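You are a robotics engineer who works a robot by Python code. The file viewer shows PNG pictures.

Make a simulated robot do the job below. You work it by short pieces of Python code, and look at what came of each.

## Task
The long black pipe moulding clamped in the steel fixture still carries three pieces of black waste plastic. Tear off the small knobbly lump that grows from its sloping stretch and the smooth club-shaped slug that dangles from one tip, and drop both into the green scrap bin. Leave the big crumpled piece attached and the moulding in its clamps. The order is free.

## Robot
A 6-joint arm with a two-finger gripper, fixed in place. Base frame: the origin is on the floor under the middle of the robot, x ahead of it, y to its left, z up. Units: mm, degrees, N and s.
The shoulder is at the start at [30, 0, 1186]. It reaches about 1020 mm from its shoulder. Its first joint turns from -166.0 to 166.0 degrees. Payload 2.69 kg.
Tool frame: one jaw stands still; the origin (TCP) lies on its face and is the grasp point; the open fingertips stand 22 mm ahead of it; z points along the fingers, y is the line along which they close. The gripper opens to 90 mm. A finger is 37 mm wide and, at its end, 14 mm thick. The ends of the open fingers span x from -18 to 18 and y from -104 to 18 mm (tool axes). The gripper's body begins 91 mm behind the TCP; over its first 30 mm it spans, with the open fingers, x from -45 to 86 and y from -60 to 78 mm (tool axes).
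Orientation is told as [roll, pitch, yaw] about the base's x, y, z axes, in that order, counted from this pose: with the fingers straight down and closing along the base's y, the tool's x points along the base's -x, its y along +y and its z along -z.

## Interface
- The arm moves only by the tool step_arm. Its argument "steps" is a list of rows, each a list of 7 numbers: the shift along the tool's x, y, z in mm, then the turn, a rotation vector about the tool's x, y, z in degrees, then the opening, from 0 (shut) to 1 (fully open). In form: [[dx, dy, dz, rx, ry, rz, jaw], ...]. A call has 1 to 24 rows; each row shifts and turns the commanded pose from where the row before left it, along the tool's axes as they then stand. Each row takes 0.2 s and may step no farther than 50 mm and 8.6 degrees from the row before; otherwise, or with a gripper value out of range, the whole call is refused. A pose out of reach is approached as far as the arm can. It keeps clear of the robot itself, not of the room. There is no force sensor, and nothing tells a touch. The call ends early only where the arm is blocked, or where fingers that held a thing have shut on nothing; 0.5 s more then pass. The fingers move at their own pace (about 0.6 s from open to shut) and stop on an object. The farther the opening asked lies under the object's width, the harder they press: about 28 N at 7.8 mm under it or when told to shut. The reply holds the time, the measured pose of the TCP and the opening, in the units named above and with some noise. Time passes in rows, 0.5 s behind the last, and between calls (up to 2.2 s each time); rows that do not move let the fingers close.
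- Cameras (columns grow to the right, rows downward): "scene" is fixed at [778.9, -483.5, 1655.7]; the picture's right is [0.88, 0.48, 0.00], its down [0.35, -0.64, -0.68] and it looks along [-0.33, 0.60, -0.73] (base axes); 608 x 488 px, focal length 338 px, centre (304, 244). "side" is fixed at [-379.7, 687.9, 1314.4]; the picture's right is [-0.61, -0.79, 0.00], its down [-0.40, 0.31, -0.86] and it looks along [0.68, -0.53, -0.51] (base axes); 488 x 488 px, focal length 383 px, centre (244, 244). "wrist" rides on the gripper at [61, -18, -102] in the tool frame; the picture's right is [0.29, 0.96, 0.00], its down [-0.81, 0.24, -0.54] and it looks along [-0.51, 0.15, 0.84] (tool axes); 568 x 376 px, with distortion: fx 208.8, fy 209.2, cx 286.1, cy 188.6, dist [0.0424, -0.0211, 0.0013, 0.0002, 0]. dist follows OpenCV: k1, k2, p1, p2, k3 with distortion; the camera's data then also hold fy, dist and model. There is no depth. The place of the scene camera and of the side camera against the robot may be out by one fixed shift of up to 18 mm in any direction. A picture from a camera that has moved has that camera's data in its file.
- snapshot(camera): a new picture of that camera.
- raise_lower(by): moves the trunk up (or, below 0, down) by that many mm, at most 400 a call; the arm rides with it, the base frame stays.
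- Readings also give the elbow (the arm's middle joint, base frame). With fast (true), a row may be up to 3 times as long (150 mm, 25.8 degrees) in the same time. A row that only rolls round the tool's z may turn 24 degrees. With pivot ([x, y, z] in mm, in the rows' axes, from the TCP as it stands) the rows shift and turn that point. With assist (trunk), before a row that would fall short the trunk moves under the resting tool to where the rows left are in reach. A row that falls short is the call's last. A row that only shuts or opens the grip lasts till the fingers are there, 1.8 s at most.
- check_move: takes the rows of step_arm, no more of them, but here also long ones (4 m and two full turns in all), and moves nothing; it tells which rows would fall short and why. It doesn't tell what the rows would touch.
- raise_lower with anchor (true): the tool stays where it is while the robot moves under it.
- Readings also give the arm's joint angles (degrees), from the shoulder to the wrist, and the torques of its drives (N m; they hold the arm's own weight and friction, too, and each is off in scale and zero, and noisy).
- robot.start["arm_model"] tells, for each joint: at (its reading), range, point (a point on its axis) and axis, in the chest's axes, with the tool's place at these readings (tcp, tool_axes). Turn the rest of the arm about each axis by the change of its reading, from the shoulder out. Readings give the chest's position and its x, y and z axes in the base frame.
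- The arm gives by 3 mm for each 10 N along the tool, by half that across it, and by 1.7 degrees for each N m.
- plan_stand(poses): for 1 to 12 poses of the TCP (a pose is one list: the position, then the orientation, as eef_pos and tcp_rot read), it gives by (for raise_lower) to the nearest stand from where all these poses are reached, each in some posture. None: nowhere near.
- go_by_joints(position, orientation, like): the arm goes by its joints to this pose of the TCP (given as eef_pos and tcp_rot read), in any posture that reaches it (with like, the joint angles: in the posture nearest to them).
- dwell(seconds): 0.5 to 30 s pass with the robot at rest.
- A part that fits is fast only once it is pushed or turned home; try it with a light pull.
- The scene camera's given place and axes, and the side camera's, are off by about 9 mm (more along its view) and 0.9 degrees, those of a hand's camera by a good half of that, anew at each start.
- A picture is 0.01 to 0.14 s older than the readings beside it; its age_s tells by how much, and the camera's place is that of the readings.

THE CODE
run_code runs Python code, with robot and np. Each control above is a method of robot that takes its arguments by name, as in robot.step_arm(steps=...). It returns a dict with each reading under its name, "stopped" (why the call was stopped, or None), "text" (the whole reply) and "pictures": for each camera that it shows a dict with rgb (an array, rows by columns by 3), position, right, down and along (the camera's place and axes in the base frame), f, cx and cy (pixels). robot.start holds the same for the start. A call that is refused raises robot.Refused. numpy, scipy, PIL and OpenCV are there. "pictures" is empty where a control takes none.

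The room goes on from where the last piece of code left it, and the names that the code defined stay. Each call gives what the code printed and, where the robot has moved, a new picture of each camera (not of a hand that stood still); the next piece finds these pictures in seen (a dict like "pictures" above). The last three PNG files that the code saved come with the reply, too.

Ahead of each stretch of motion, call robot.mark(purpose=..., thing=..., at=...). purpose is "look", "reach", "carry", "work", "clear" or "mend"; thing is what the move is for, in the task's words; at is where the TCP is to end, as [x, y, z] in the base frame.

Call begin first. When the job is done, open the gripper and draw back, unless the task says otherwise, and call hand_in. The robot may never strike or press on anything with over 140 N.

Request:
begin()

```text
The code runs in /workdir/runs/start0.
time_s: 0.0
eef_pos: [424.4, 343.6, 1183.7]
tcp_rot: [-0.1, 0.1, 0.0]
opening: 89.6
joint angles: [-41.1, 18.6, 0.0, 98.3, 0.0, 63.1, 41.1]
joint torques: [0.45, -16.74, -0.45, -13.02, -0.04, 0.18, 0.26]
elbow: [156.5, 110.8, 1555.9]
trunk travel left (down, up): [-255.0, 285.0]
chest position: [2.8, 2.2, 1186.3]
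chest axes: [[1.0, 0.0, -0.0022], [0.0, 1.0, -0.0015], [0.0022, 0.0015, 1.0]]
at 0 s; pictures: scene, wrist, side
```

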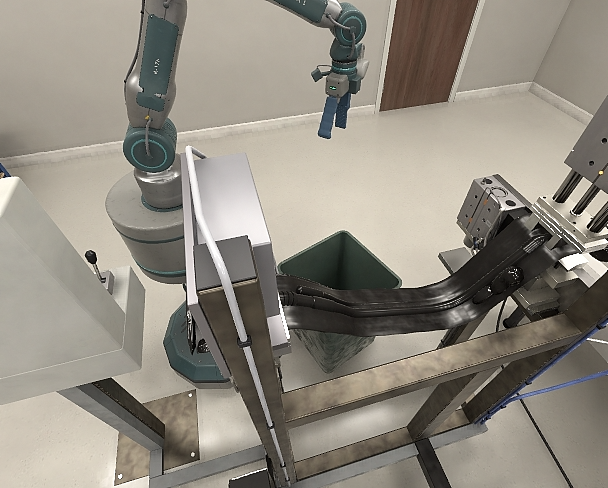

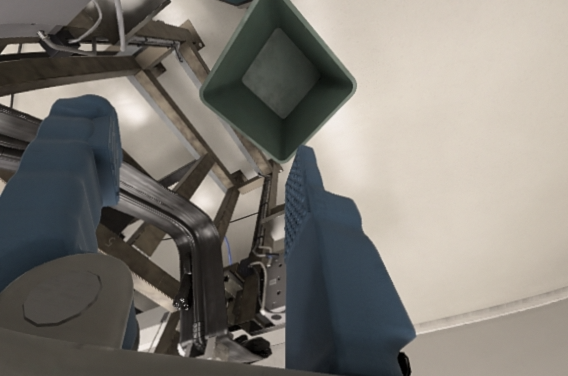

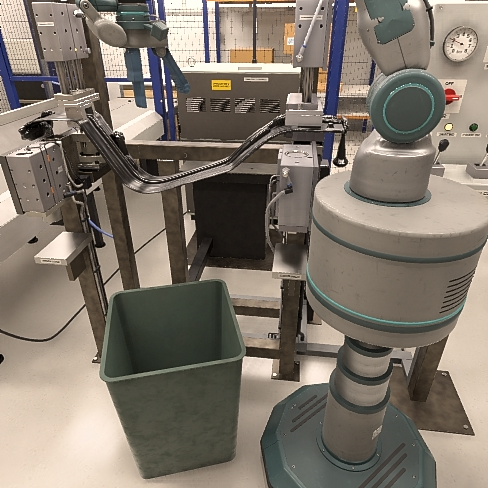

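```python
from PIL import Image
import cv2, pprint
s=robot.start
print(s.keys())
for k,v in s.items():
    if k not in('pictures',): print(k, v)
for c,p in s['pictures'].items():
    print(c,{k:v for k,v in p.items() if k!='rgb'})
def crop(p,box,sc,name,gamma=1.0):
    im=p['rgb'] if isinstance(p,dict) else p
    a=im[box[1]:box[3],box[0]:box[2]]
    a=cv2.resize(a,None,fx=sc,fy=sc,interpolation=cv2.INTER_CUBIC)
    a=(255*(a/255.)**gamma).astype(np.uint8)
    Image.fromarray(a).save(name)
P=s['pictures']
crop(P['scene'],(420,160,608,350),5,'a.png',0.7)
crop(P['side'],(260,70,380,200),7,'b.png',0.7)
crop(P['side'],(0,70,190,220),5,'c.png',0.7)
```

```text
dict_keys(['stopped', 'text', 'time_s', 'eef_pos', 'tcp_rot', 'opening', 'joint angles', 'joint torques', 'elbow', 'trunk travel left (down, up)', 'chest position', 'chest axes', 'pictures', 'arm_model'])
stopped None
text time_s: 0.0
eef_pos: [424.4, 343.6, 1183.7]
tcp_rot: [-0.1, 0.1, 0.0]
opening: 89.6
joint angles: [-41.1, 18.6, 0.0, 98.3, 0.0, 63.1, 41.1]
joint torques: [0.45, -16.74, -0.45, -13.02, -0.04, 0.18, 0.26]
elbow: [156.5, 110.8, 1555.9]
trunk travel left (down, up): [-255.0, 285.0]
chest position: [2.8, 2.2, 1186.3]
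chest axes: [[1.0, 0.0, -0.0022], [0.0, 1.0, -0.0015], [0.0022, 0.0015, 1.0]]
time_s 0.0
eef_pos [424.4, 343.6, 1183.7]
tcp_rot [-0.1, 0.1, 0.0]
opening 89.6
joint angles [-41.1, 18.6, 0.0, 98.3, 0.0, 63.1, 41.1]
joint torques [0.45, -16.74, -0.45, -13.02, -0.04, 0.18, 0.26]
elbow [156.5, 110.8, 1555.9]
trunk travel left (down, up) [-255.0, 285.0]
chest position [2.8, 2.2, 1186.3]
chest axes [[1.0, 0.0, -0.0022], [0.0, 1.0, -0.0015], [0.0022, 0.0015, 1.0]]
arm_model {'at': [-41.12, 18.56, 0.0, 98.28, -0.03, 63.1, 41.13], 'range': [[-164.0, 164.0], [-84.0, 118.0], [0.0, 0.0], [2.0, 147.0], [-164.0, 164.0], [-115.0, 115.0], [-172.0, 172.0]], 'point': [[27.8, -1.6, -172.4], [27.4, -1.8, 0.7], [56.3, 23.5, 116.2], [152.1, 107.1, 373.1], [246.1, 189.2, 354.6], [417.5, 338.8, 240.3], [417.7, 338.9, 170.3]], 'axis': [[0.0022, 0.0015, -1.0], [-0.6576, 0.7534, -0.0003], [0.0, 0.0, 0.0], [-0.6576, 0.7534, -0.0003], [0.6732, 0.5875, -0.4491], [-0.6578, 0.7532, -0.0008], [0.0034, 0.002, -1.0]], 'slides': [False, False, False, False, False, False, False], 'tcp': [418.3, 339.2, 2.3], 'tool_axes': [[-1.0, 0.0, -0.0034], [0.0, 1.0, 0.002], [0.0034, 0.002, -1.0]]}
scene {'position': array([ 778.9, -483.5, 1655.7]), 'right': array([0.8762, 0.482 , 0.    ]), 'down': array([ 0.3516, -0.639 , -0.6842]), 'along': array([-0.3298,  0.5994, -0.7293]), 'f': 337.8, 'cx': 304.0, 'cy': 244.0, 'age_s': 0.033}
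wrist {'position': array([ 363.3,  325.2, 1287. ]), 'right': array([-2.888e-01,  9.574e-01, -7.000e-04]), 'down': array([0.8085, 0.2442, 0.5353]), 'along': array([ 0.5127,  0.154 , -0.8446]), 'f': 208.8, 'cx': 286.1, 'cy': 188.6, 'fy': 209.2, 'dist': array([ 0.0424, -0.0211,  0.0013,  0.0002,  0.    ]), 'model': 'radial', 'age_s': 0.034}
side {'position': array([-379.7,  687.9, 1314.4]), 'right': array([-0.6121, -0.7908,  0.    ]), 'down': array([-0.4028,  0.3118, -0.8605]), 'along': array([ 0.6805, -0.5268, -0.5094]), 'f': 383.2, 'cx': 244.0, 'cy': 244.0, 'age_s': 0.015}
at 0 s; pictures: a.png, b.png, c.png
```

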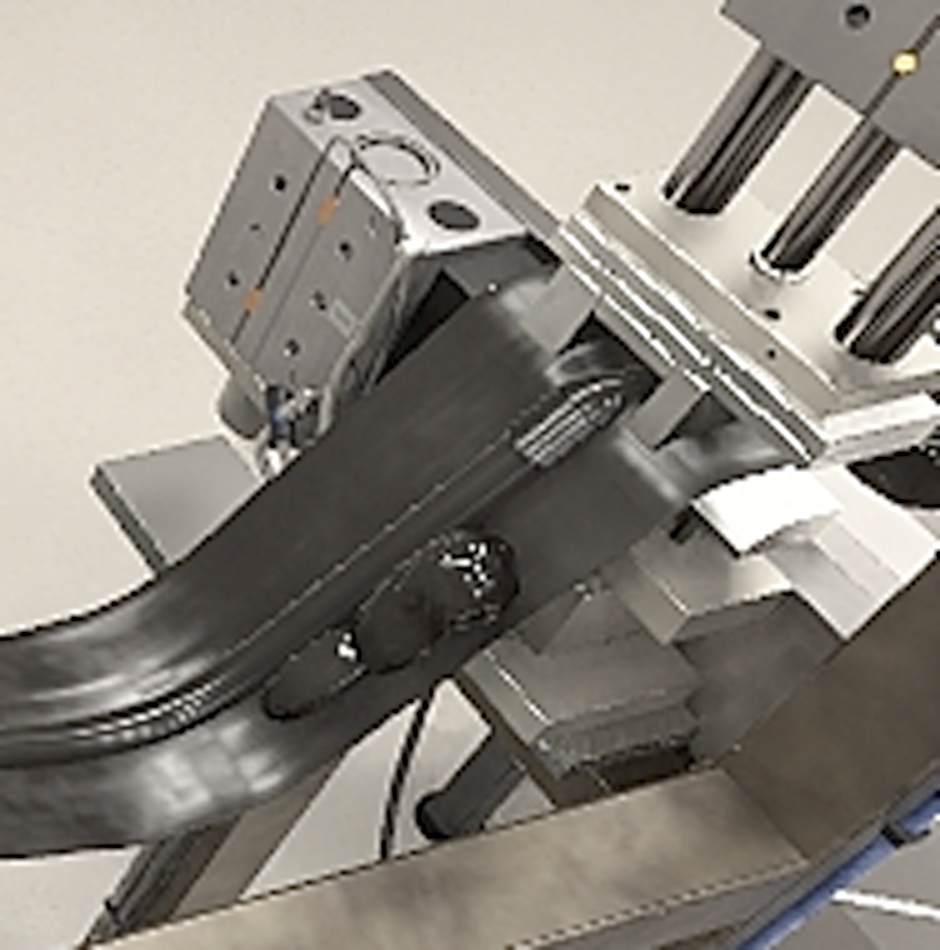

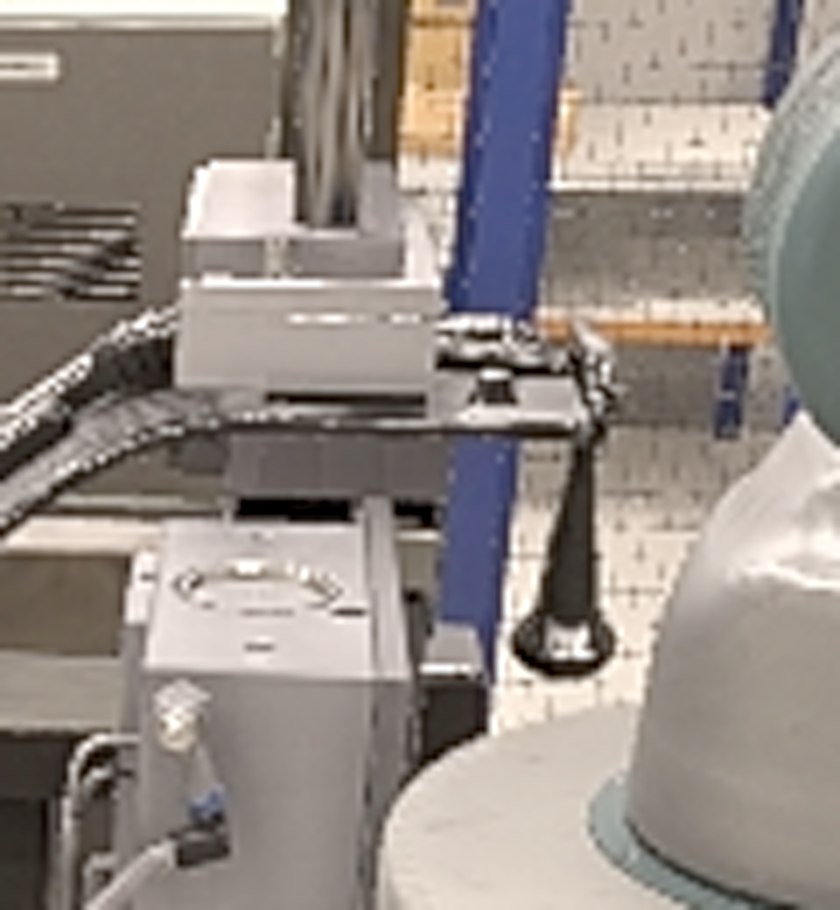

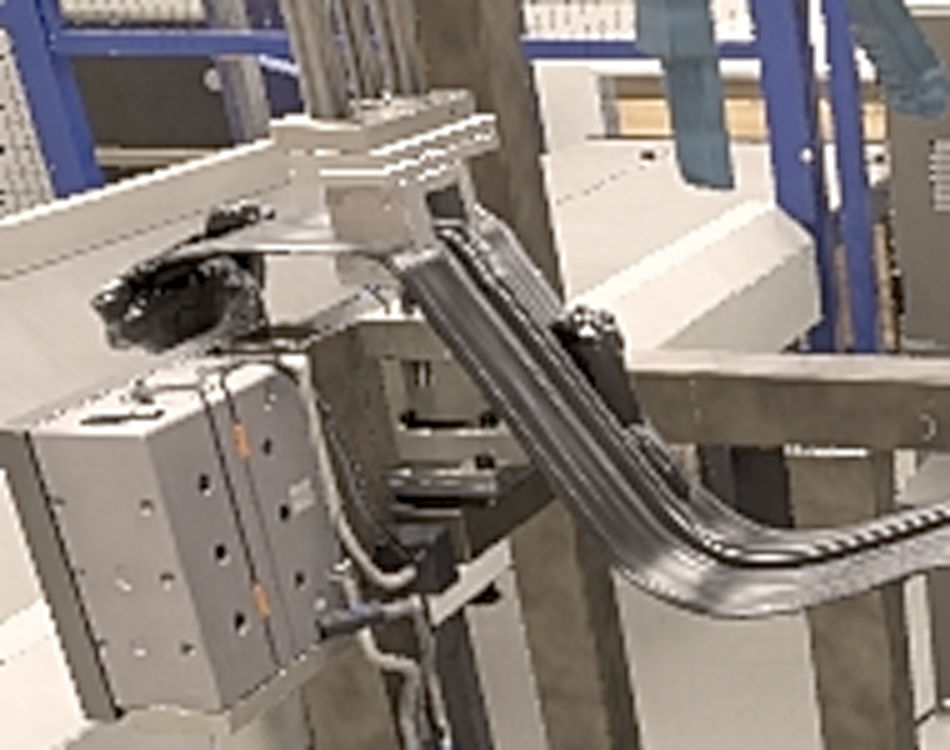

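```python
def ray(p,uv):
    x=(uv[0]-p['cx'])/p['f']; y=(uv[1]-p['cy'])/p.get('fy',p['f'])
    if 'dist' in p:
        K=np.array([[p['f'],0,p['cx']],[0,p['fy'],p['cy']],[0,0,1]])
        x,y=cv2.undistortPoints(np.array([[uv]],float),K,np.array(p['dist'],float))[0,0]
    d=np.array(p['right'])*x+np.array(p['down'])*y+np.array(p['along'])
    return np.array(p['position'],float),d/np.linalg.norm(d)
def tri(*obs):
    A=np.zeros((3,3));b=np.zeros(3);R=[]
    for p,uv in obs:
        o,d=ray(p,uv);M=np.eye(3)-np.outer(d,d);A+=M;b+=M@o;R.append((o,M))
    X=np.linalg.solve(A,b)
    return X.round(1),[round(float(np.linalg.norm(M@(X-o))),1) for o,M in R]
def proj(p,X):
    X=np.atleast_2d(np.array(X,float))-p['position']
    c=np.stack([X@p['right'],X@p['down'],X@p['along']],1)
    K=np.array([[p['f'],0,p['cx']],[0,p.get('fy',p['f']),p['cy']],[0,0,1]])
    uv,_=cv2.projectPoints(c,np.zeros(3),np.zeros(3),K,np.array(p.get('dist',np.zeros(5)),float))
    return uv[:,0]
def atz(p,uv,z):
    o,d=ray(p,uv);return (o+d*(z-o[2])/d[2]).round(1)
print('lump head',tri((P['scene'],(514,275)),(P['side'],(118,136))), tri((P['scene'],(514,275)),(P['side'],(118,136)),(P['wrist'],(182,302))))
crop(P['scene'],(150,270,310,400),6,'a.png',0.7)
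crop(P['wrist'],(120,200,300,376),5,'b.png',0.7)
crop(P['scene'],(0,0,608,488),2,'c.png',0.8)
```

```text
lump head (array([980.4, 218.3, 967.4]), [21.3, 21.3]) (array([980.7, 218.8, 967.6]), [20.8, 21.9, 1.1])
at 0 s; pictures: a.png, b.png, c.png
```

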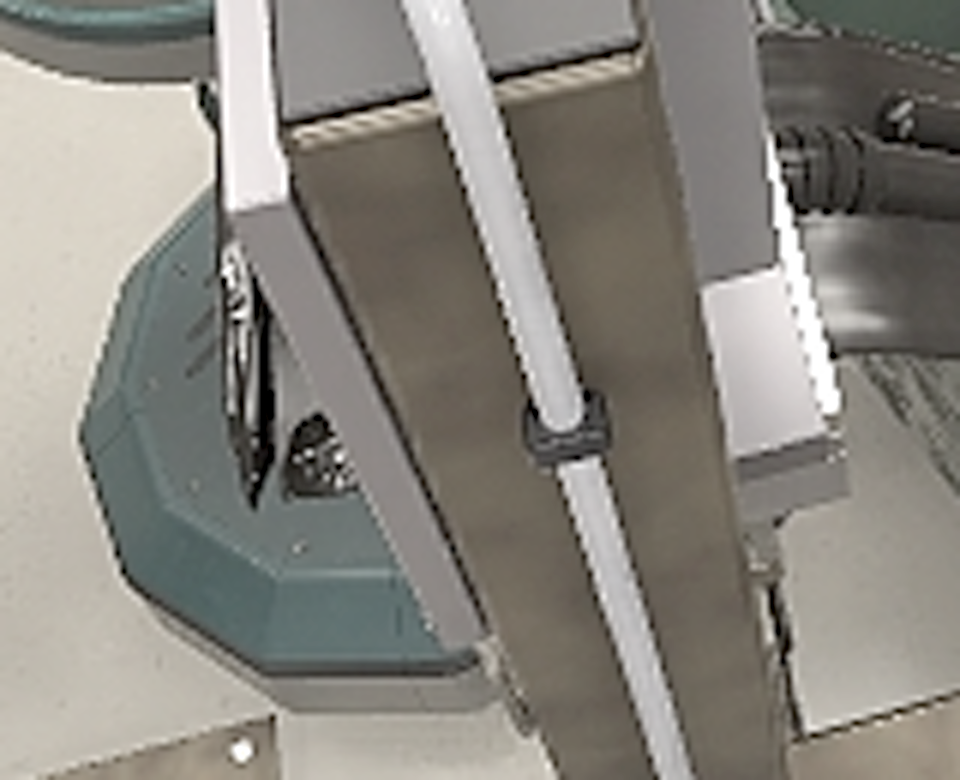

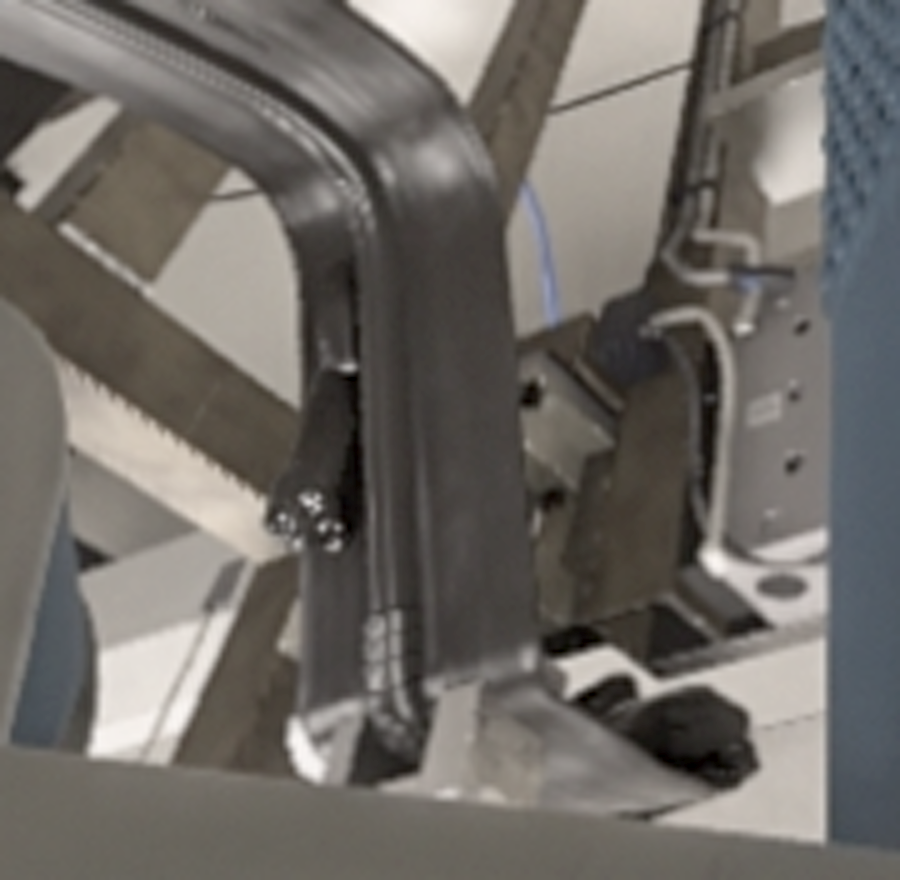

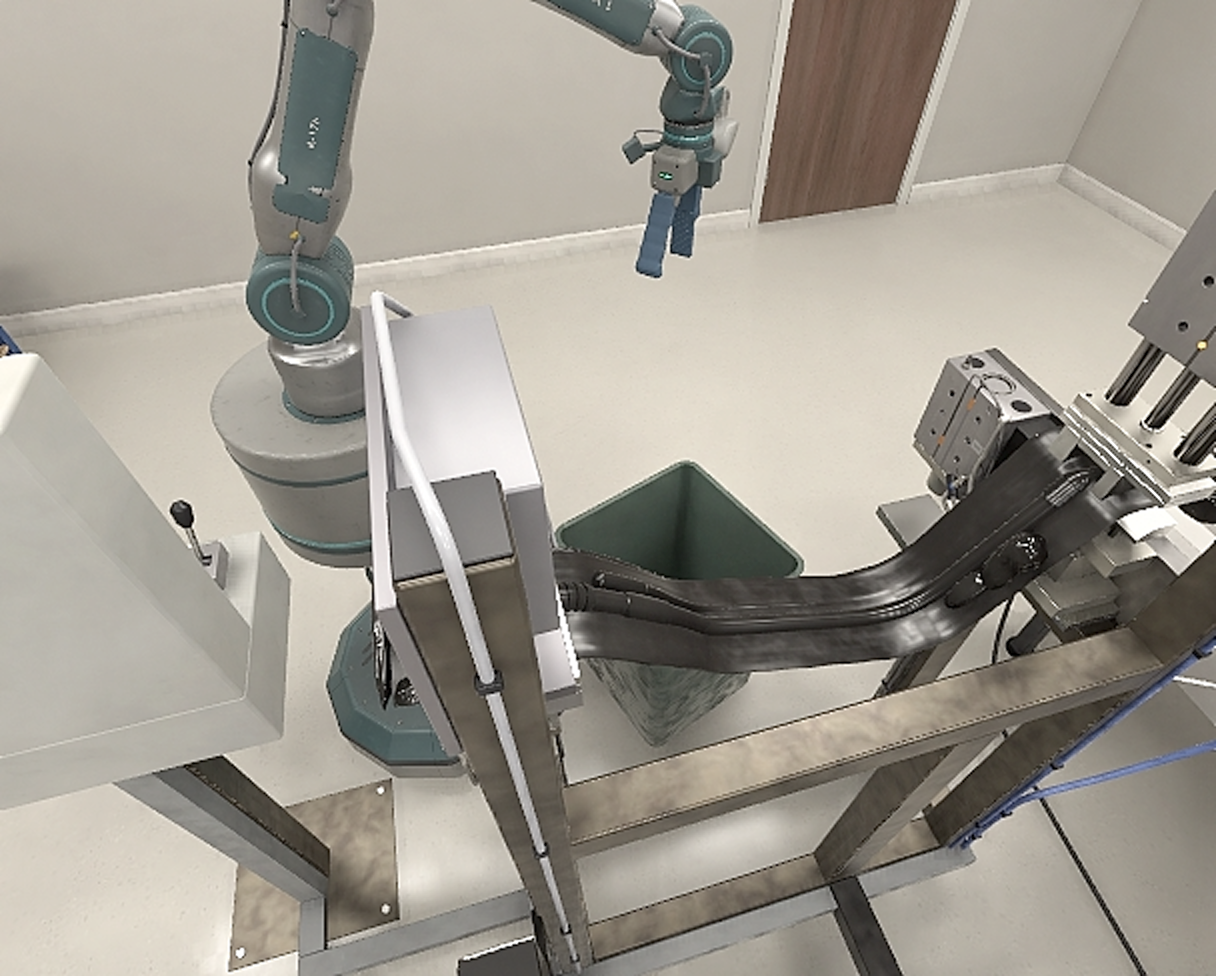

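```python
from scipy.spatial.transform import Rotation as Rot
R0=np.diag([-1.,1,-1])
def Rof(rpy): return Rot.from_euler('xyz',rpy,degrees=True).as_matrix()@R0
def rpyof(R): return Rot.from_matrix(R@R0.T).as_euler('xyz',degrees=True)
T=np.array(s['eef_pos']);R=Rof(s['tcp_rot'])
for c in('scene','side','wrist'):
    print(c,proj(P[c],[T+R@np.array(q) for q in([0,7,22],[0,-97,22],[0,0,0])]).round(1), proj(P[c],[[30,0,1186]]).round(1))
S,D,W=P['scene'],P['side'],P['wrist']
print('bin',tri((S,(343,230)),(D,(100,379)),(W,(357,85))))
print('bin',tri((S,(402,282)),(D,(108,294)),(W,(285,165))))
print('bin',tri((S,(277,265)),(D,(245,355))))
print('bin',tri((D,(222,279)),(W,(199,95))))
print('slug bulb',tri((S,(203,346)),(D,(340.5,162))))
print('tip near corner',tri((S,(184,285)),(D,(345,131))))
print('tip far corner',tri((S,(192,354)),(D,(343,117))))
crop(D,(0,0,488,488),2,'a.png',0.8)
crop(W,(0,0,568,376),2,'b.png',0.8)
crop(D,(60,0,220,130),6,'c.png',0.8)
```

```text
scene [[335.6 133.5]
 [319.2 150.5]
 [335.1 127.4]] [[141.5 147.6]]
side [[136.4 101.9]
 [180.   96.4]
 [138.   90.4]] [[403.   98.1]]
wrist [[296.1 171.5]
 [128.2 126. ]
 [286.2 186.2]] [[-117.9 -567.7]]
bin (array([379.6, 578.9, 532.3]), [25.7, 16.1, 11.1])
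bin (array([719.7, 432. , 523.2]), [19.1, 16.8, 4.3])
bin (array([215.6, 253.4, 536.9]), [23.9, 23.9])
bin (array([560.2,  66.8, 501.3]), [5.1, 5.1])
slug bulb (array([ 383.3, -281.5,  911.4]), [11.2, 11.2])
tip near corner (array([ 319.6, -216.1, 1034.2]), [1.7, 1.7])
tip far corner (array([ 439.9, -338.5, 1034.4]), [10.4, 10.4])
at 0 s; pictures: a.png, b.png, c.png
```

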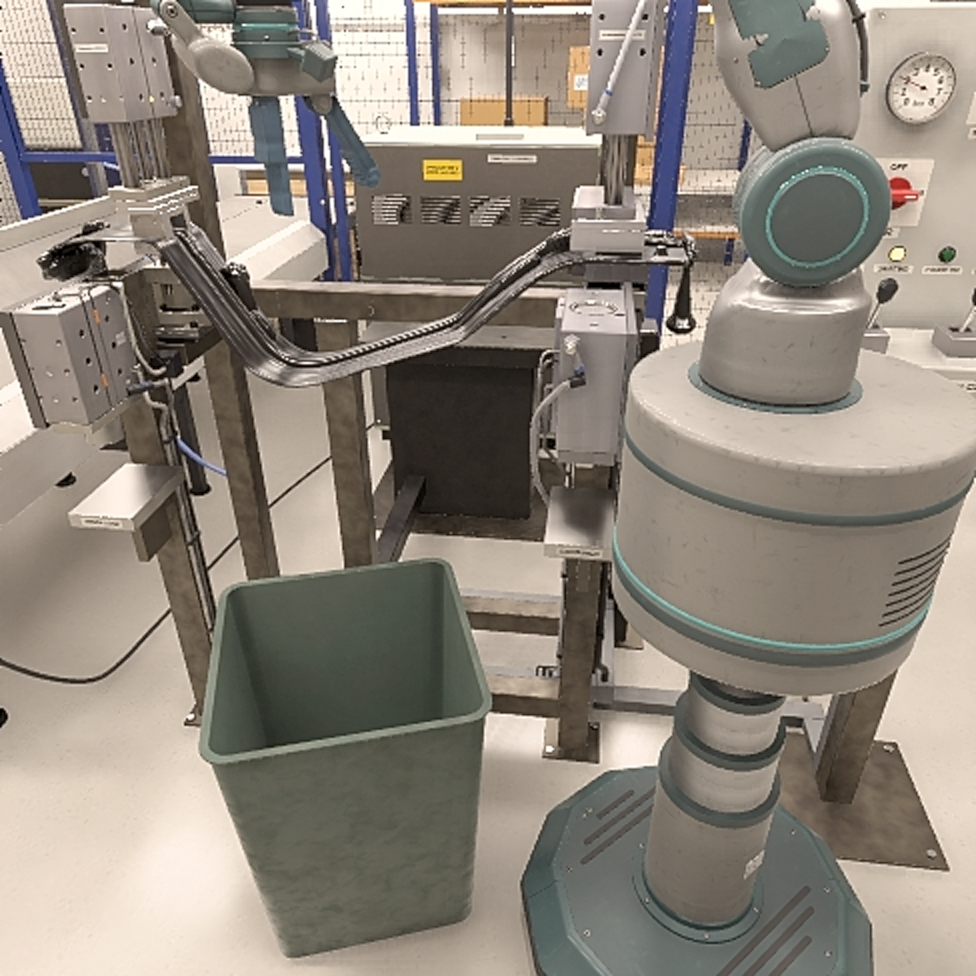

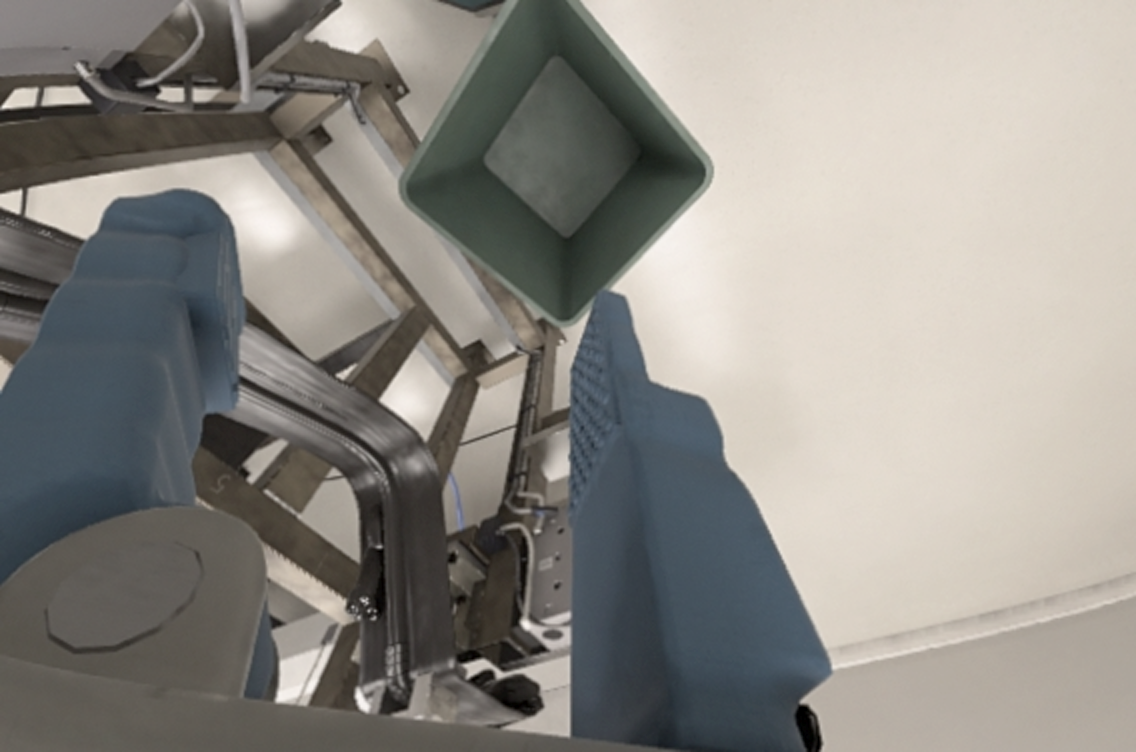

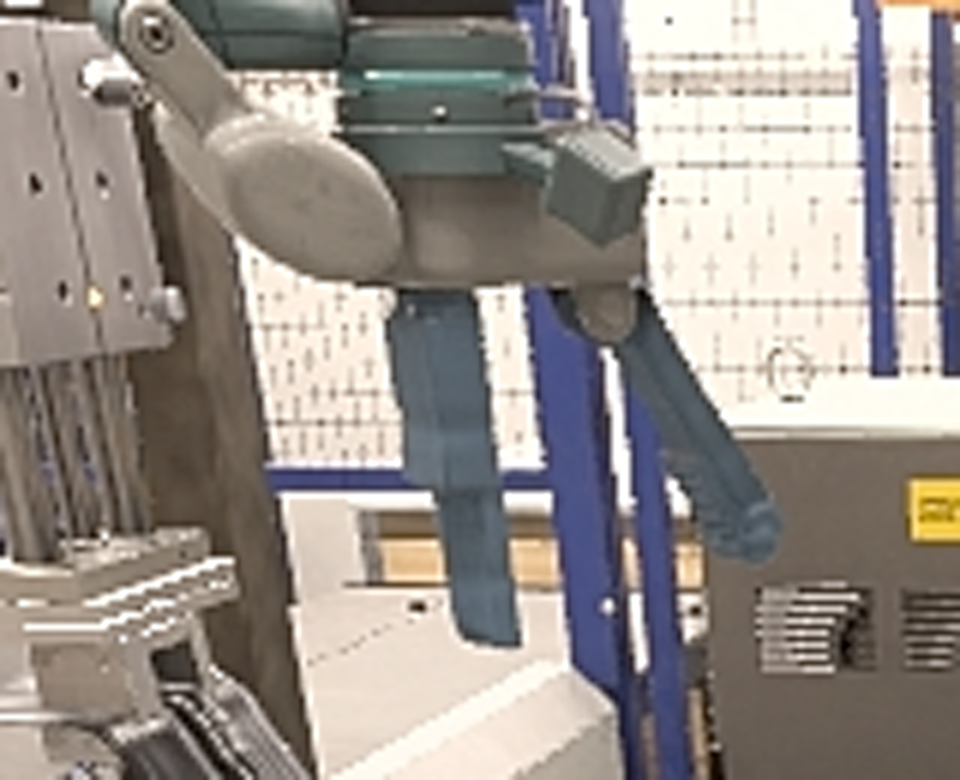

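```python
def zoom(p,box,sc,name,gamma=0.7,step=10,pts=None,lines=None):
    im=p['rgb']
    a=im[box[1]:box[3],box[0]:box[2]]
    a=cv2.resize(a,None,fx=sc,fy=sc,interpolation=cv2.INTER_CUBIC)
    a=np.ascontiguousarray((255*(a/255.)**gamma).astype(np.uint8))
    for x in range(-(-box[0]//step)*step,box[2],step):
        X=int((x-box[0])*sc);cv2.line(a,(X,0),(X,8),(255,0,0),1);cv2.putText(a,str(x),(X-12,20),0,0.38,(255,0,0),1)
        for y in range(-(-box[1]//step)*step,box[3],step):
            cv2.circle(a,(X,int((y-box[1])*sc)),1,(255,0,0),-1)
    for y in range(-(-box[1]//step)*step,box[3],step):
        Y=int((y-box[1])*sc);cv2.putText(a,str(y),(2,Y+4),0,0.38,(255,0,0),1)
    if pts is not None:
        for uv in proj(p,pts):
            cv2.drawMarker(a,(int((uv[0]-box[0])*sc),int((uv[1]-box[1])*sc)),(0,255,0),cv2.MARKER_CROSS,9,1)
    if lines is not None:
        for L in lines:
            uv=((proj(p,L)-np.array(box[:2]))*sc).astype(np.int32)
            cv2.polylines(a,[uv],False,(0,255,255),1,cv2.LINE_AA)
    Image.fromarray(a).save(name)
zoom(S,(300,0,390,150),7,'a.png')
zoom(S,(425,160,608,345),6,'b.png')
zoom(D,(0,90,160,290),6,'c.png')
```

```text
at 0 s; pictures: a.png, b.png, c.png
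```

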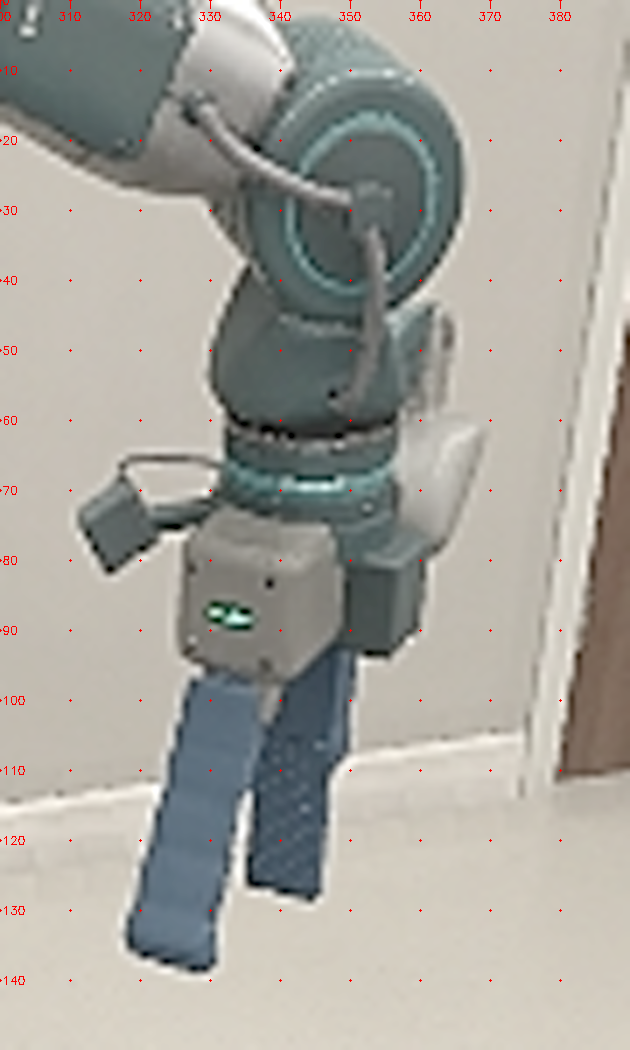

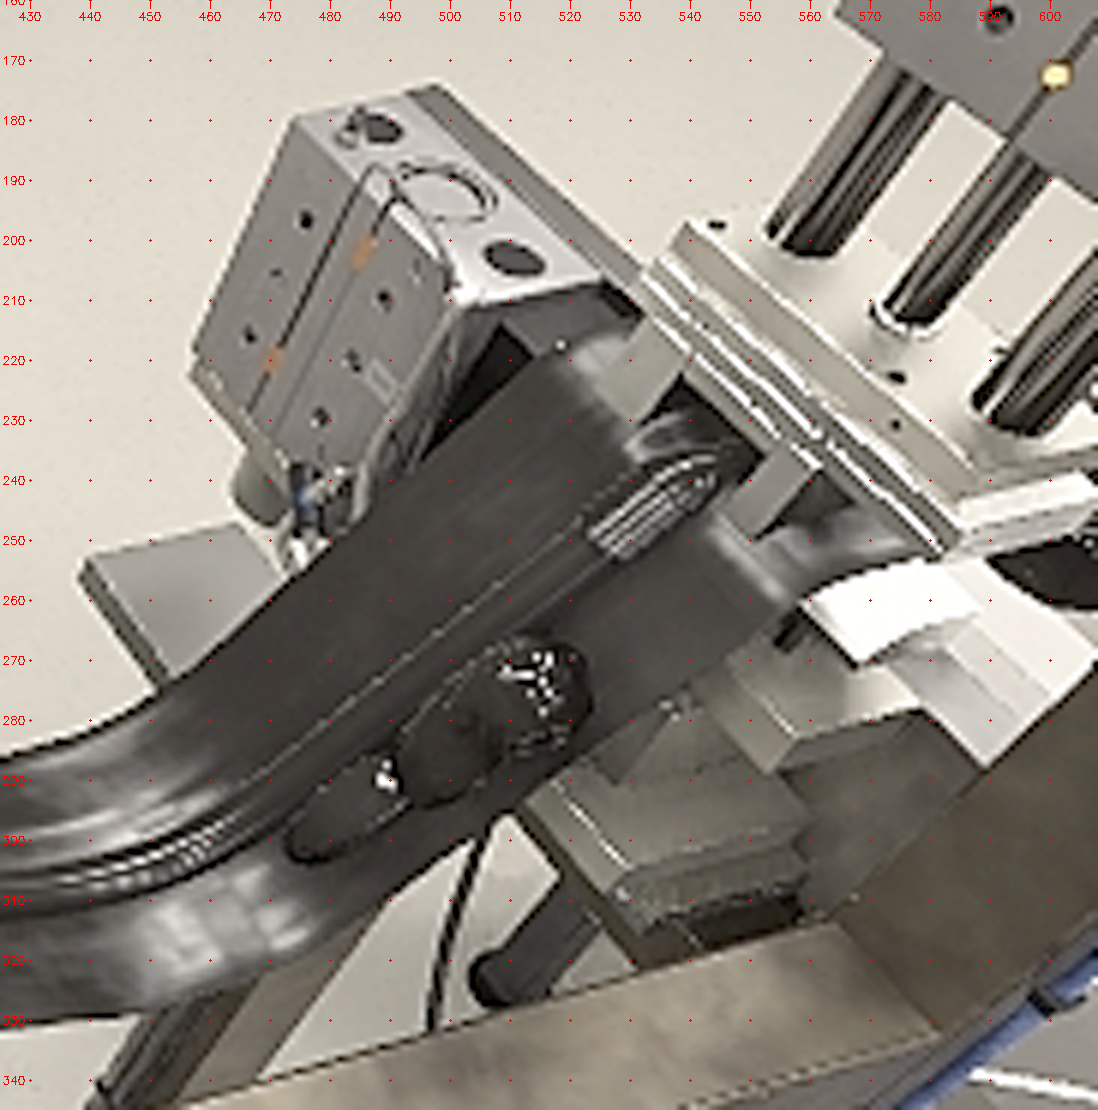

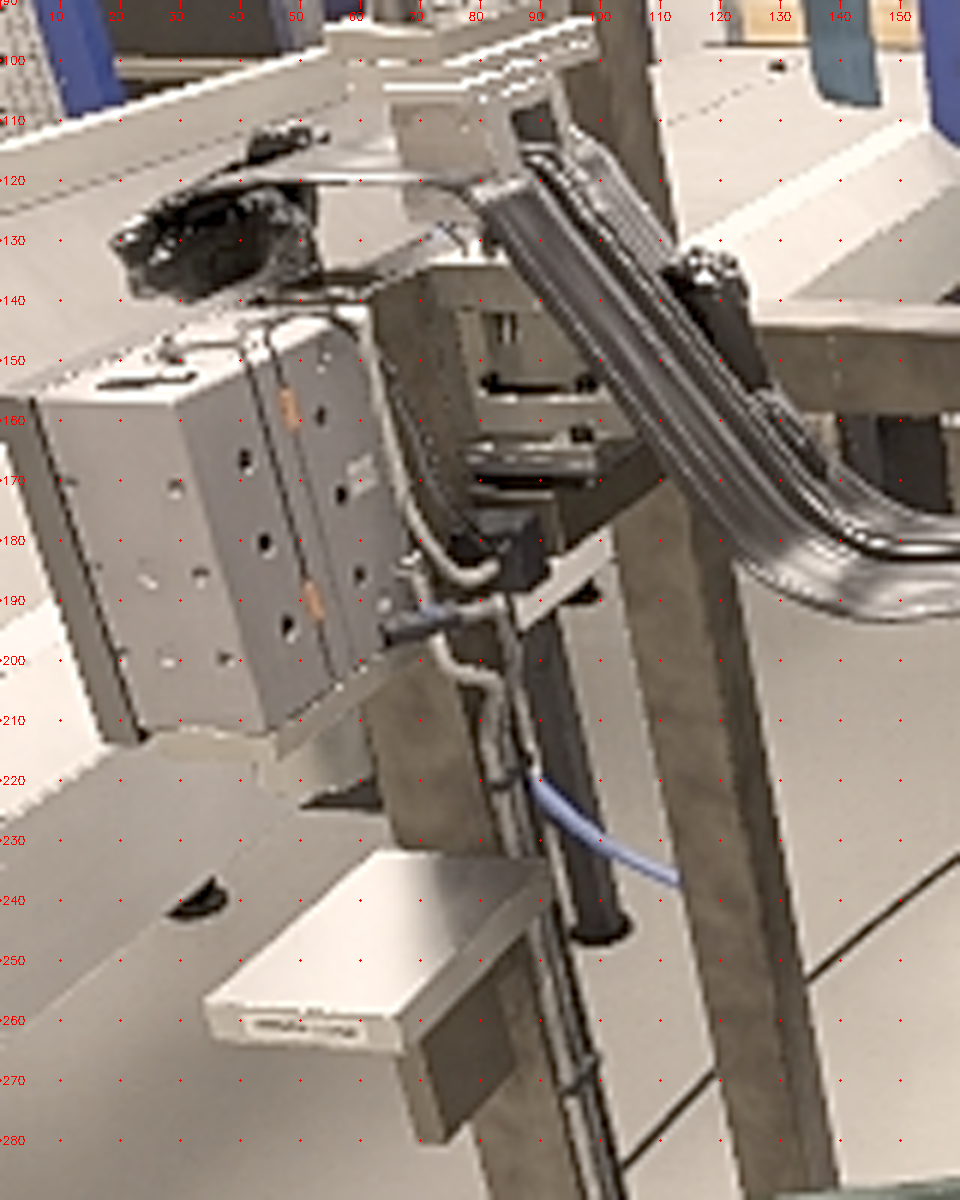

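```python
zoom(S,(60,230,300,488),4,'a.png',step=20)
zoom(D,(250,0,488,260),4,'b.png',step=20)
zoom(D,(250,240,488,488),4,'c.png',step=20)
```

```text
at 0 s; pictures: a.png, b.png, c.png
```

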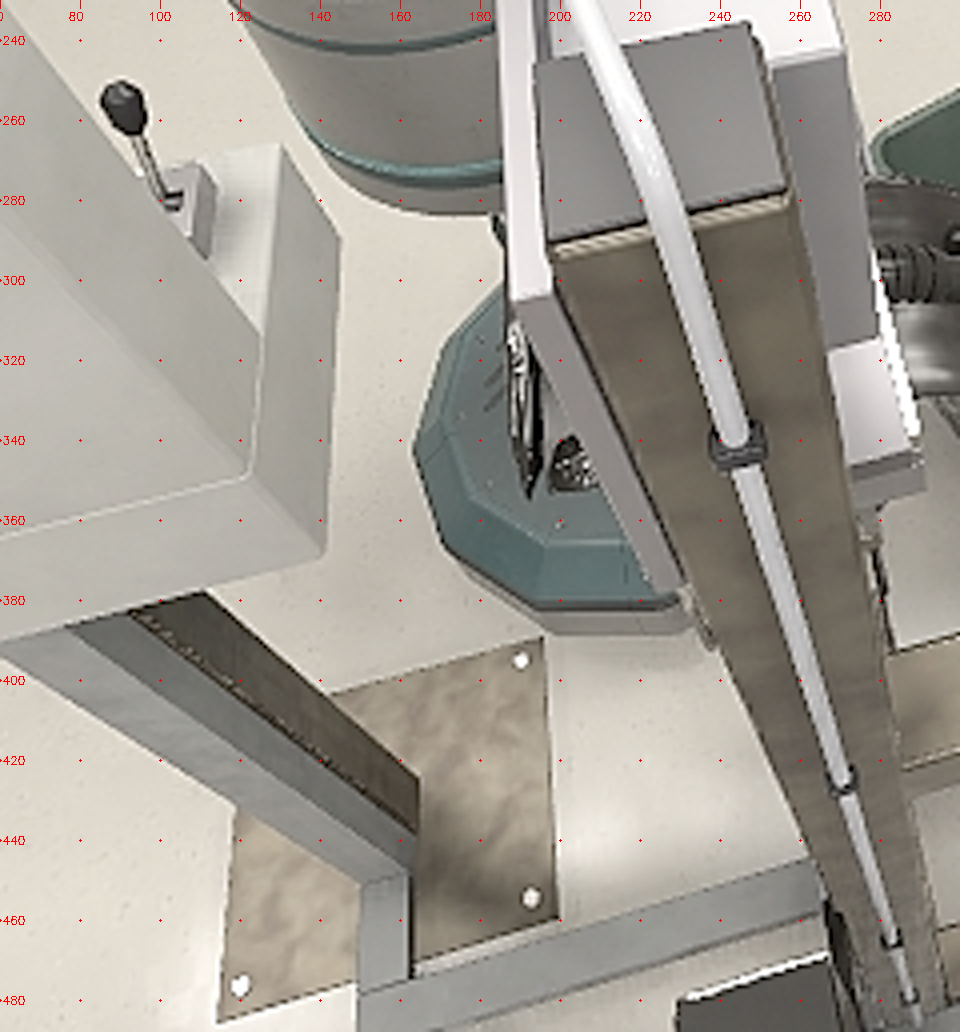

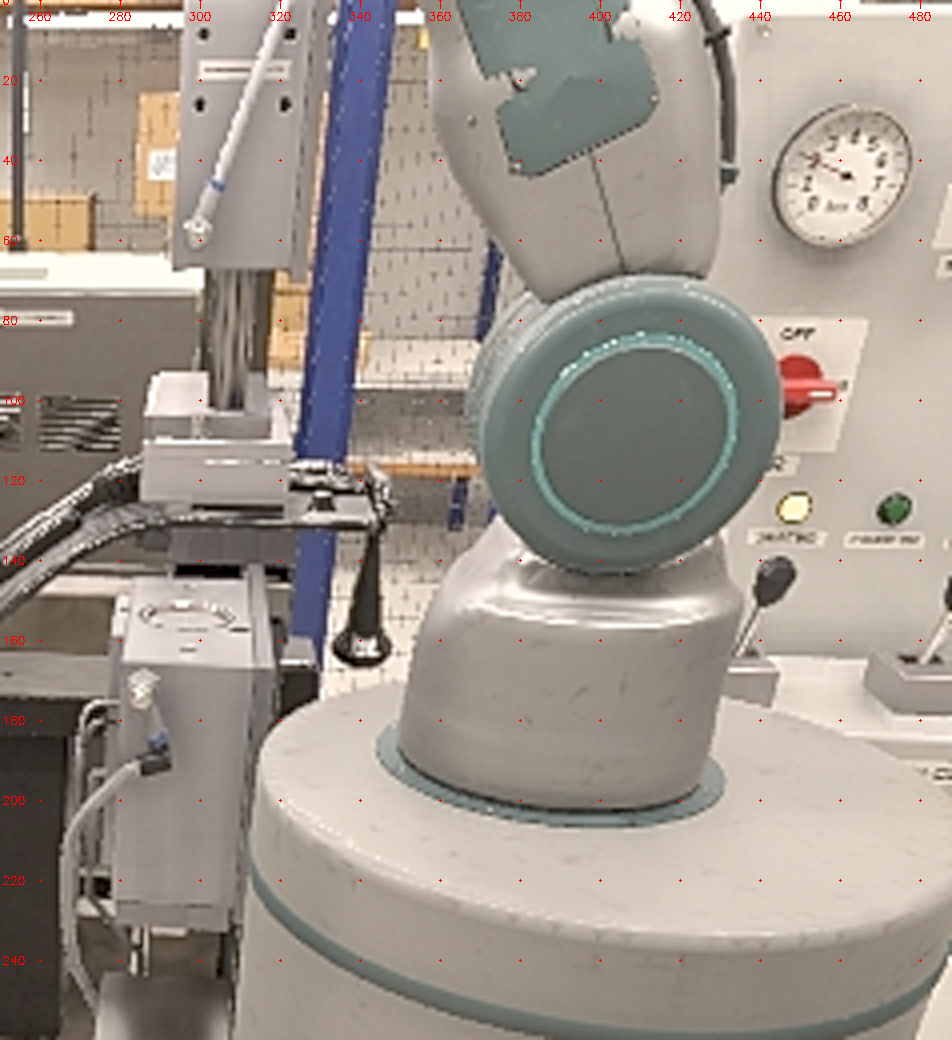

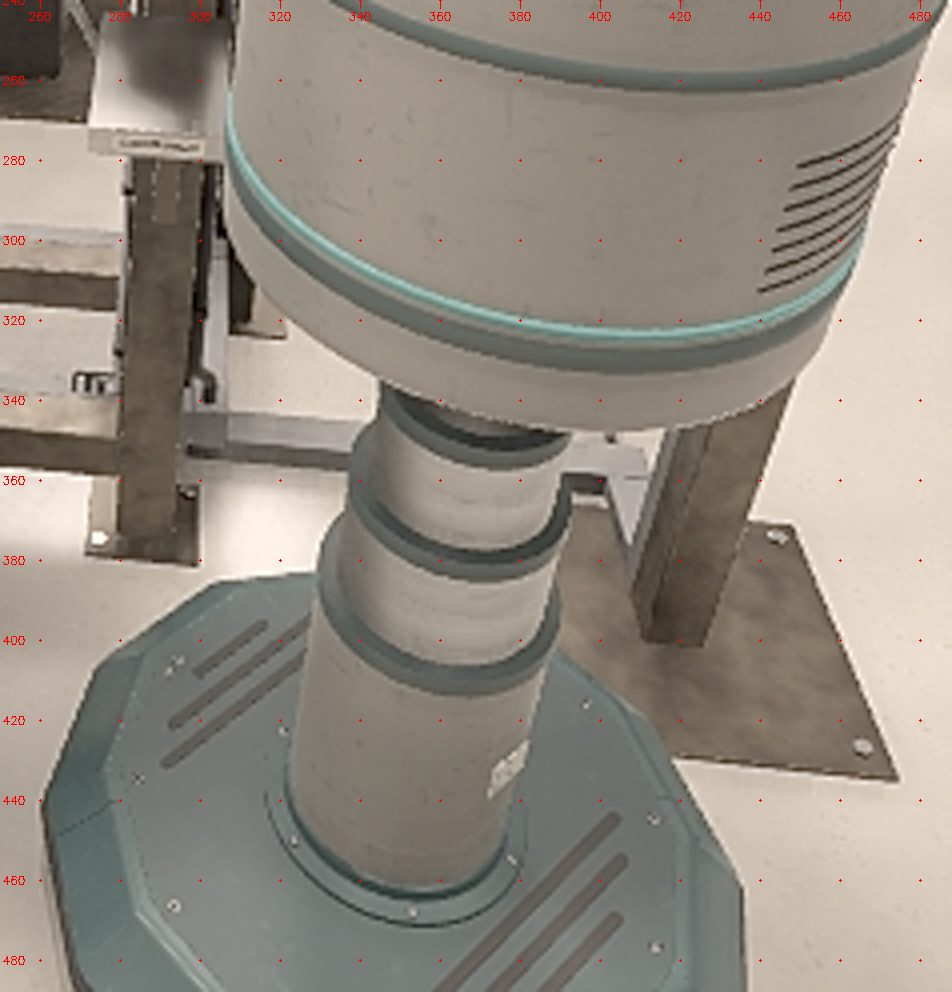

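```python
from scipy.optimize import least_squares
def adj(p,x):
    q=dict(p);Rm=Rot.from_rotvec(np.radians(x[:3])).as_matrix()
    for k in('right','down','along'): q[k]=Rm@np.array(p[k])
    q['position']=np.array(p['position'])+x[3:6];return q
def adjw(p,x):
    B=np.stack([p['right'],p['down'],p['along']],1)
    return adj(p,np.r_[B@x[:3],B@x[3:6]])
feat={
'knob':dict(S=(91,257),D=(443.7,145)),
'bolt':dict(S=(120,476.3),D=(444.5,374)),
'plc':dict(S=(114.3,485.5),D=(448,371)),
'o1':dict(S=(485.6,202),D=(48.2,158.2)),
'o2':dict(S=(470.4,220),D=(52.4,190)),
'pl1':dict(S=(439,253),D=(65.5,259.5)),
'pl2':dict(S=(464.5,247),D=(34,256.5)),
'blk':dict(S=(474,179.5),D=(29,157)),
'h1':dict(S=(476,196.5),D=(41,166.5)),
'h2':dict(S=(489,209.5),D=(53.5,159),W=(278.6,293)),
'h3':dict(S=(466.7,216),D=(48,194)),
'h4':dict(S=(478.5,229.5),D=(60,185.5),W=(280,265.4)),
'h5':dict(S=(484,220),D=(57,172.5),W=(278.8,279)),
'led':dict(S=(601,172.4),D=(75.8,49.5)),
'head':dict(S=(514.5,275.5),D=(118,137.5),W=(182,302)),
'neck':dict(S=(490,290),D=(127.5,156.5),W=(188,273.5)),
'b1':dict(S=(343.5,230.5),D=(101,379),W=(356,85)),
'b2':dict(S=(401,282),D=(110,294),W=(284,163)),
}
names=list(feat)
X0=np.array([tri(*[({'S':S,'D':D,'W':W}[c],uv) for c,uv in feat[n].items()])[0] for n in names])
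sh=np.array([30.2,0.4,1187]);ax=np.array([-0.6576,0.7534,0])
T0=T.copy();Rs0=R.copy()
def res(v):
    C={'S':adj(S,v[:6]),'D':adj(D,v[6:12]),'W':adjw(W,v[12:18])}
    r=[v[:3]/0.6,v[3:6]/10,v[6:9]/0.6,v[9:12]/10,v[12:15]/0.35,v[15:18]/3,[(v[18]-55)/15,(v[19]-55)/15]]
    X=v[20:].reshape(-1,3)
    for n,x in zip(names,X):
        for c,uv in feat[n].items(): r.append((proj(C[c],x)[0]-uv)/(1.5 if n in('b1','b2','head','neck') else 0.7))
    tip=T0+Rs0@np.array([0,2,22])
    r.append(proj(C['S'],tip)[0]-(340.3,127.5));r.append(proj(C['D'],tip)[0]-(141.5,107.2))
    r.append(proj(C['S'],sh-ax*v[18])[0]-(150.3,153));r.append(proj(C['D'],sh+ax*v[19])[0]-(409,108))
    r.append([(X[2,2]-6)/5])
    return np.concatenate(r)
sol=least_squares(res,np.r_[np.zeros(18),55,55,X0.ravel()],loss='soft_l1')
v=sol.x;print(v[:20].round(2),sol.cost,np.abs(res(v)).max())
for n,x in zip(names,v[20:].reshape(-1,3)):print(n,x.round(0))
xS,xD,xW=v[:6],v[6:12],v[12:18]
S2,D2,W2=adj(S,xS),adj(D,xD),adjw(W,xW)
print('bin',tri((S2,(277,267)),(D2,(245,355))),tri((D2,(223,280)),(W2,(200,95))))
print('bulb?',tri((S2,(203,346)),(D2,(340.5,162))))
print('tip near',tri((S2,(184,285)),(D2,(345,131))))
print('tip far',tri((S2,(192,354)),(D2,(343,117))))
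```

```text
[-6.600e-01  2.000e-01  4.700e-01  2.850e+00 -2.043e+01 -3.300e-01
  1.000e-02 -6.500e-01  3.600e-01 -5.860e+00  1.440e+00  3.510e+00
 -1.000e-02 -1.400e-01  4.600e-01 -9.700e-01 -2.300e-01  7.600e-01
  5.940e+01  6.037e+01] 7.831191505887407 2.0429845395943294
knob [  76. -298. 1044.]
bolt [   2. -670.   15.]
plc [   4. -703.    8.]
o1 [874. 475. 966.]
o2 [858. 489. 871.]
pl1 [810. 515. 651.]
pl2 [890. 592. 653.]
blk [818. 532. 994.]
h1 [844. 505. 954.]
h2 [890. 458. 956.]
h3 [843. 507. 868.]
h4 [890. 459. 868.]
h5 [892. 458. 912.]
led [1024.  286. 1245.]
head [988. 213. 963.]
neck [957. 200. 897.]
b1 [382. 572. 521.]
b2 [718. 420. 518.]
bin (array([223.9, 229.6, 520.3]), [1.8, 1.8]) (array([552.7,  77.9, 521.3]), [3.3, 3.3])
bulb? (array([ 396.6, -307.4,  916.6]), [2.3, 2.3])
tip near (array([ 335. , -244.5, 1040.6]), [10.2, 10.2])
tip far (array([ 454.7, -364.1, 1043.2]), [1.5, 1.5])
at 0 s; pictures: none, as the robot has not moved
```

```python
np.set_printoptions(suppress=True,linewidth=150)
def tool(X): return (Rs0.T@(X-T0)).round(0)
for n,a,b in [('lever top',(363,46),(86,5.5)),('oval top',(367,61),(95,22)),('cam',(316,75),(160,31)),('mov tip',(324,137),(185,92)),('body -y low',(326,95),(167,47))]:
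    X,e=tri((S2,a),(D2,b));print(n,tool(X),e)
def atplane(p,uv,n,X):
    o,d=ray(p,uv);n=np.array(n,float);return (o+d*((np.array(X)-o)@n)/(d@n)).round(1)
for n,b in [('lever end',(77,0)),('oval left',(93,26)),('oval low',(118,47)),('hinge',(161,52)),('fix root out',(125,50)),('fix step',(128,79)),('mov tip',(186,93)),('body r',(167,45))]:
    print(n,tool(atplane(D2,b,[1,0,0],T0+[-15,0,0])))
th=np.radians(44);U=np.array([np.cos(th),np.sin(th),0]);Wv=np.array([-np.sin(th),np.cos(th),0]);Z=np.array([0,0,1.])
F=np.stack([U,Wv,Z]);
def fx(X): return (F@np.array(X,float)).round(0)
print('lump head',fx([988,213,963]),'neck',fx([957,200,897]),'bulb',fx([397,-307,917]),'tipfar',fx([455,-364,1043]),'knob',fx([76,-298,1044]),'led',fx([1024,286,1245]),'blk',fx([818,532,994]),'shoulder',fx([30,0,0]))
for n,a,b in [('slope top near',(514,221),(80,125)),('slope top far',(557,262),(101,116)),('clampL',(539,197),(77,96)),('clampL far',(587,243),(98,92.5)),('tube top',(541,238),(89,117)),('runner low',(474,302),(137,168)),('upper cyl R hose',(189,147),(322,-2)),('bend near',(432,284),(143,193)),('kink near',(338,290),(226,171)),('clampR far top',(281,314),(289,93))]:
    X,e=tri((S2,a),(D2,b));print(n,X,fx(X),e)
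for z in(930,950,970):
    print(z,'desk',[fx(atz(S2,q,z)) for q in[(130,266),(125,313),(112,294)]],[fx(atz(D2,q,z)) for q in[(443,177),(450,165),(470,185)]])
print('block R top',[fx(atz(D2,q,994)) for q in[(280,165),(318,167),(283,144),(315,141)]])
print('tip',[fx(atz(D2,q,1042)) for q in[(345,131),(343,117),(300,130)]],[fx(atz(S2,q,1042)) for q in[(184,284),(192,354)]])
```

```text
lever top [  -9.   80. -167.] [5.5, 5.5]
oval top [ -32.   61. -140.] [4.8, 4.8]
cam [  73.  -23. -120.] [0.5, 0.5]
mov tip [   4. -103.    1.] [0.2, 0.2]
body -y low [ 24. -59. -91.] [0.1, 0.1]
lever end [  15.  100. -169.]
oval left [  15.   80. -130.]
oval low [ 15.  40. -94.]
hinge [ 15. -49. -82.]
fix root out [ 15.  27. -89.]
fix step [ 15.  29. -37.]
mov tip [ 15. -99.   2.]
body r [ 15. -64. -94.]
lump head [ 859. -533.  963.] neck [ 827. -521.  897.] bulb [  72. -497.  917.] tipfar [  74. -578. 1043.] knob [-152. -267. 1044.] led [ 935. -506. 1245.] blk [ 958. -186.  994.] shoulder [ 22. -21.   0.]
slope top near [ 945.7  342.4 1030.3] [ 918. -411. 1030.] [2.1, 2.1]
slope top far [1051.7  237.7 1029.3] [ 922. -560. 1029.] [0.4, 0.4]
clampL [ 961.9  331.5 1120.6] [ 922. -430. 1121.] [3.6, 3.6]
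clampL far [1069.3  229.4 1108.5] [ 929. -578. 1108.] [3.3, 3.3]
tube top [1008.5  292.3 1040.1] [ 929. -490. 1040.] [0.3, 0.3]
runner low [935.6 177.4 853.3] [ 796. -522.  853.] [2.5, 2.5]
upper cyl R hose [ 405.4 -179.2 1371.6] [ 167. -411. 1372.] [11.7, 11.7]
bend near [817.6 218.3 805.8] [ 740. -411.  806.] [1.4, 1.4]
kink near [600.6   6.1 895.8] [ 436. -413.  896.] [6.2, 6.2]
clampR far top [ 584.4 -240.4 1114.3] [ 253. -579. 1114.] [3.8, 3.8]
930 desk [array([-110., -211.,  930.]), array([-110., -365.,  930.]), array([-148., -297.,  930.])] [array([-202., -353.,  930.]), array([-254., -466.,  930.]), array([-256., -297.,  930.])]
950 desk [array([-102., -230.,  950.]), array([-101., -380.,  950.]), array([-138., -314.,  950.])] [array([-181., -295.,  950.]), array([-230., -403.,  950.]), array([-232., -243.,  950.])]
970 desk [array([ -93., -249.,  970.]), array([ -92., -395.,  970.]), array([-128., -331.,  970.])] [array([-160., -238.,  970.]), array([-207., -340.,  970.]), array([-209., -188.,  970.])]
block R top [array([ 256., -207.,  994.]), array([ 158., -204.,  994.]), array([ 261., -406.,  994.]), array([ 164., -453.,  994.])]
tip [array([  83., -392., 1042.]), array([  75., -582., 1042.]), array([ 212., -388., 1042.])] [array([  61., -404., 1042.]), array([  72., -577., 1042.])]
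at 0 s; pictures: none, as the robot has not moved
```

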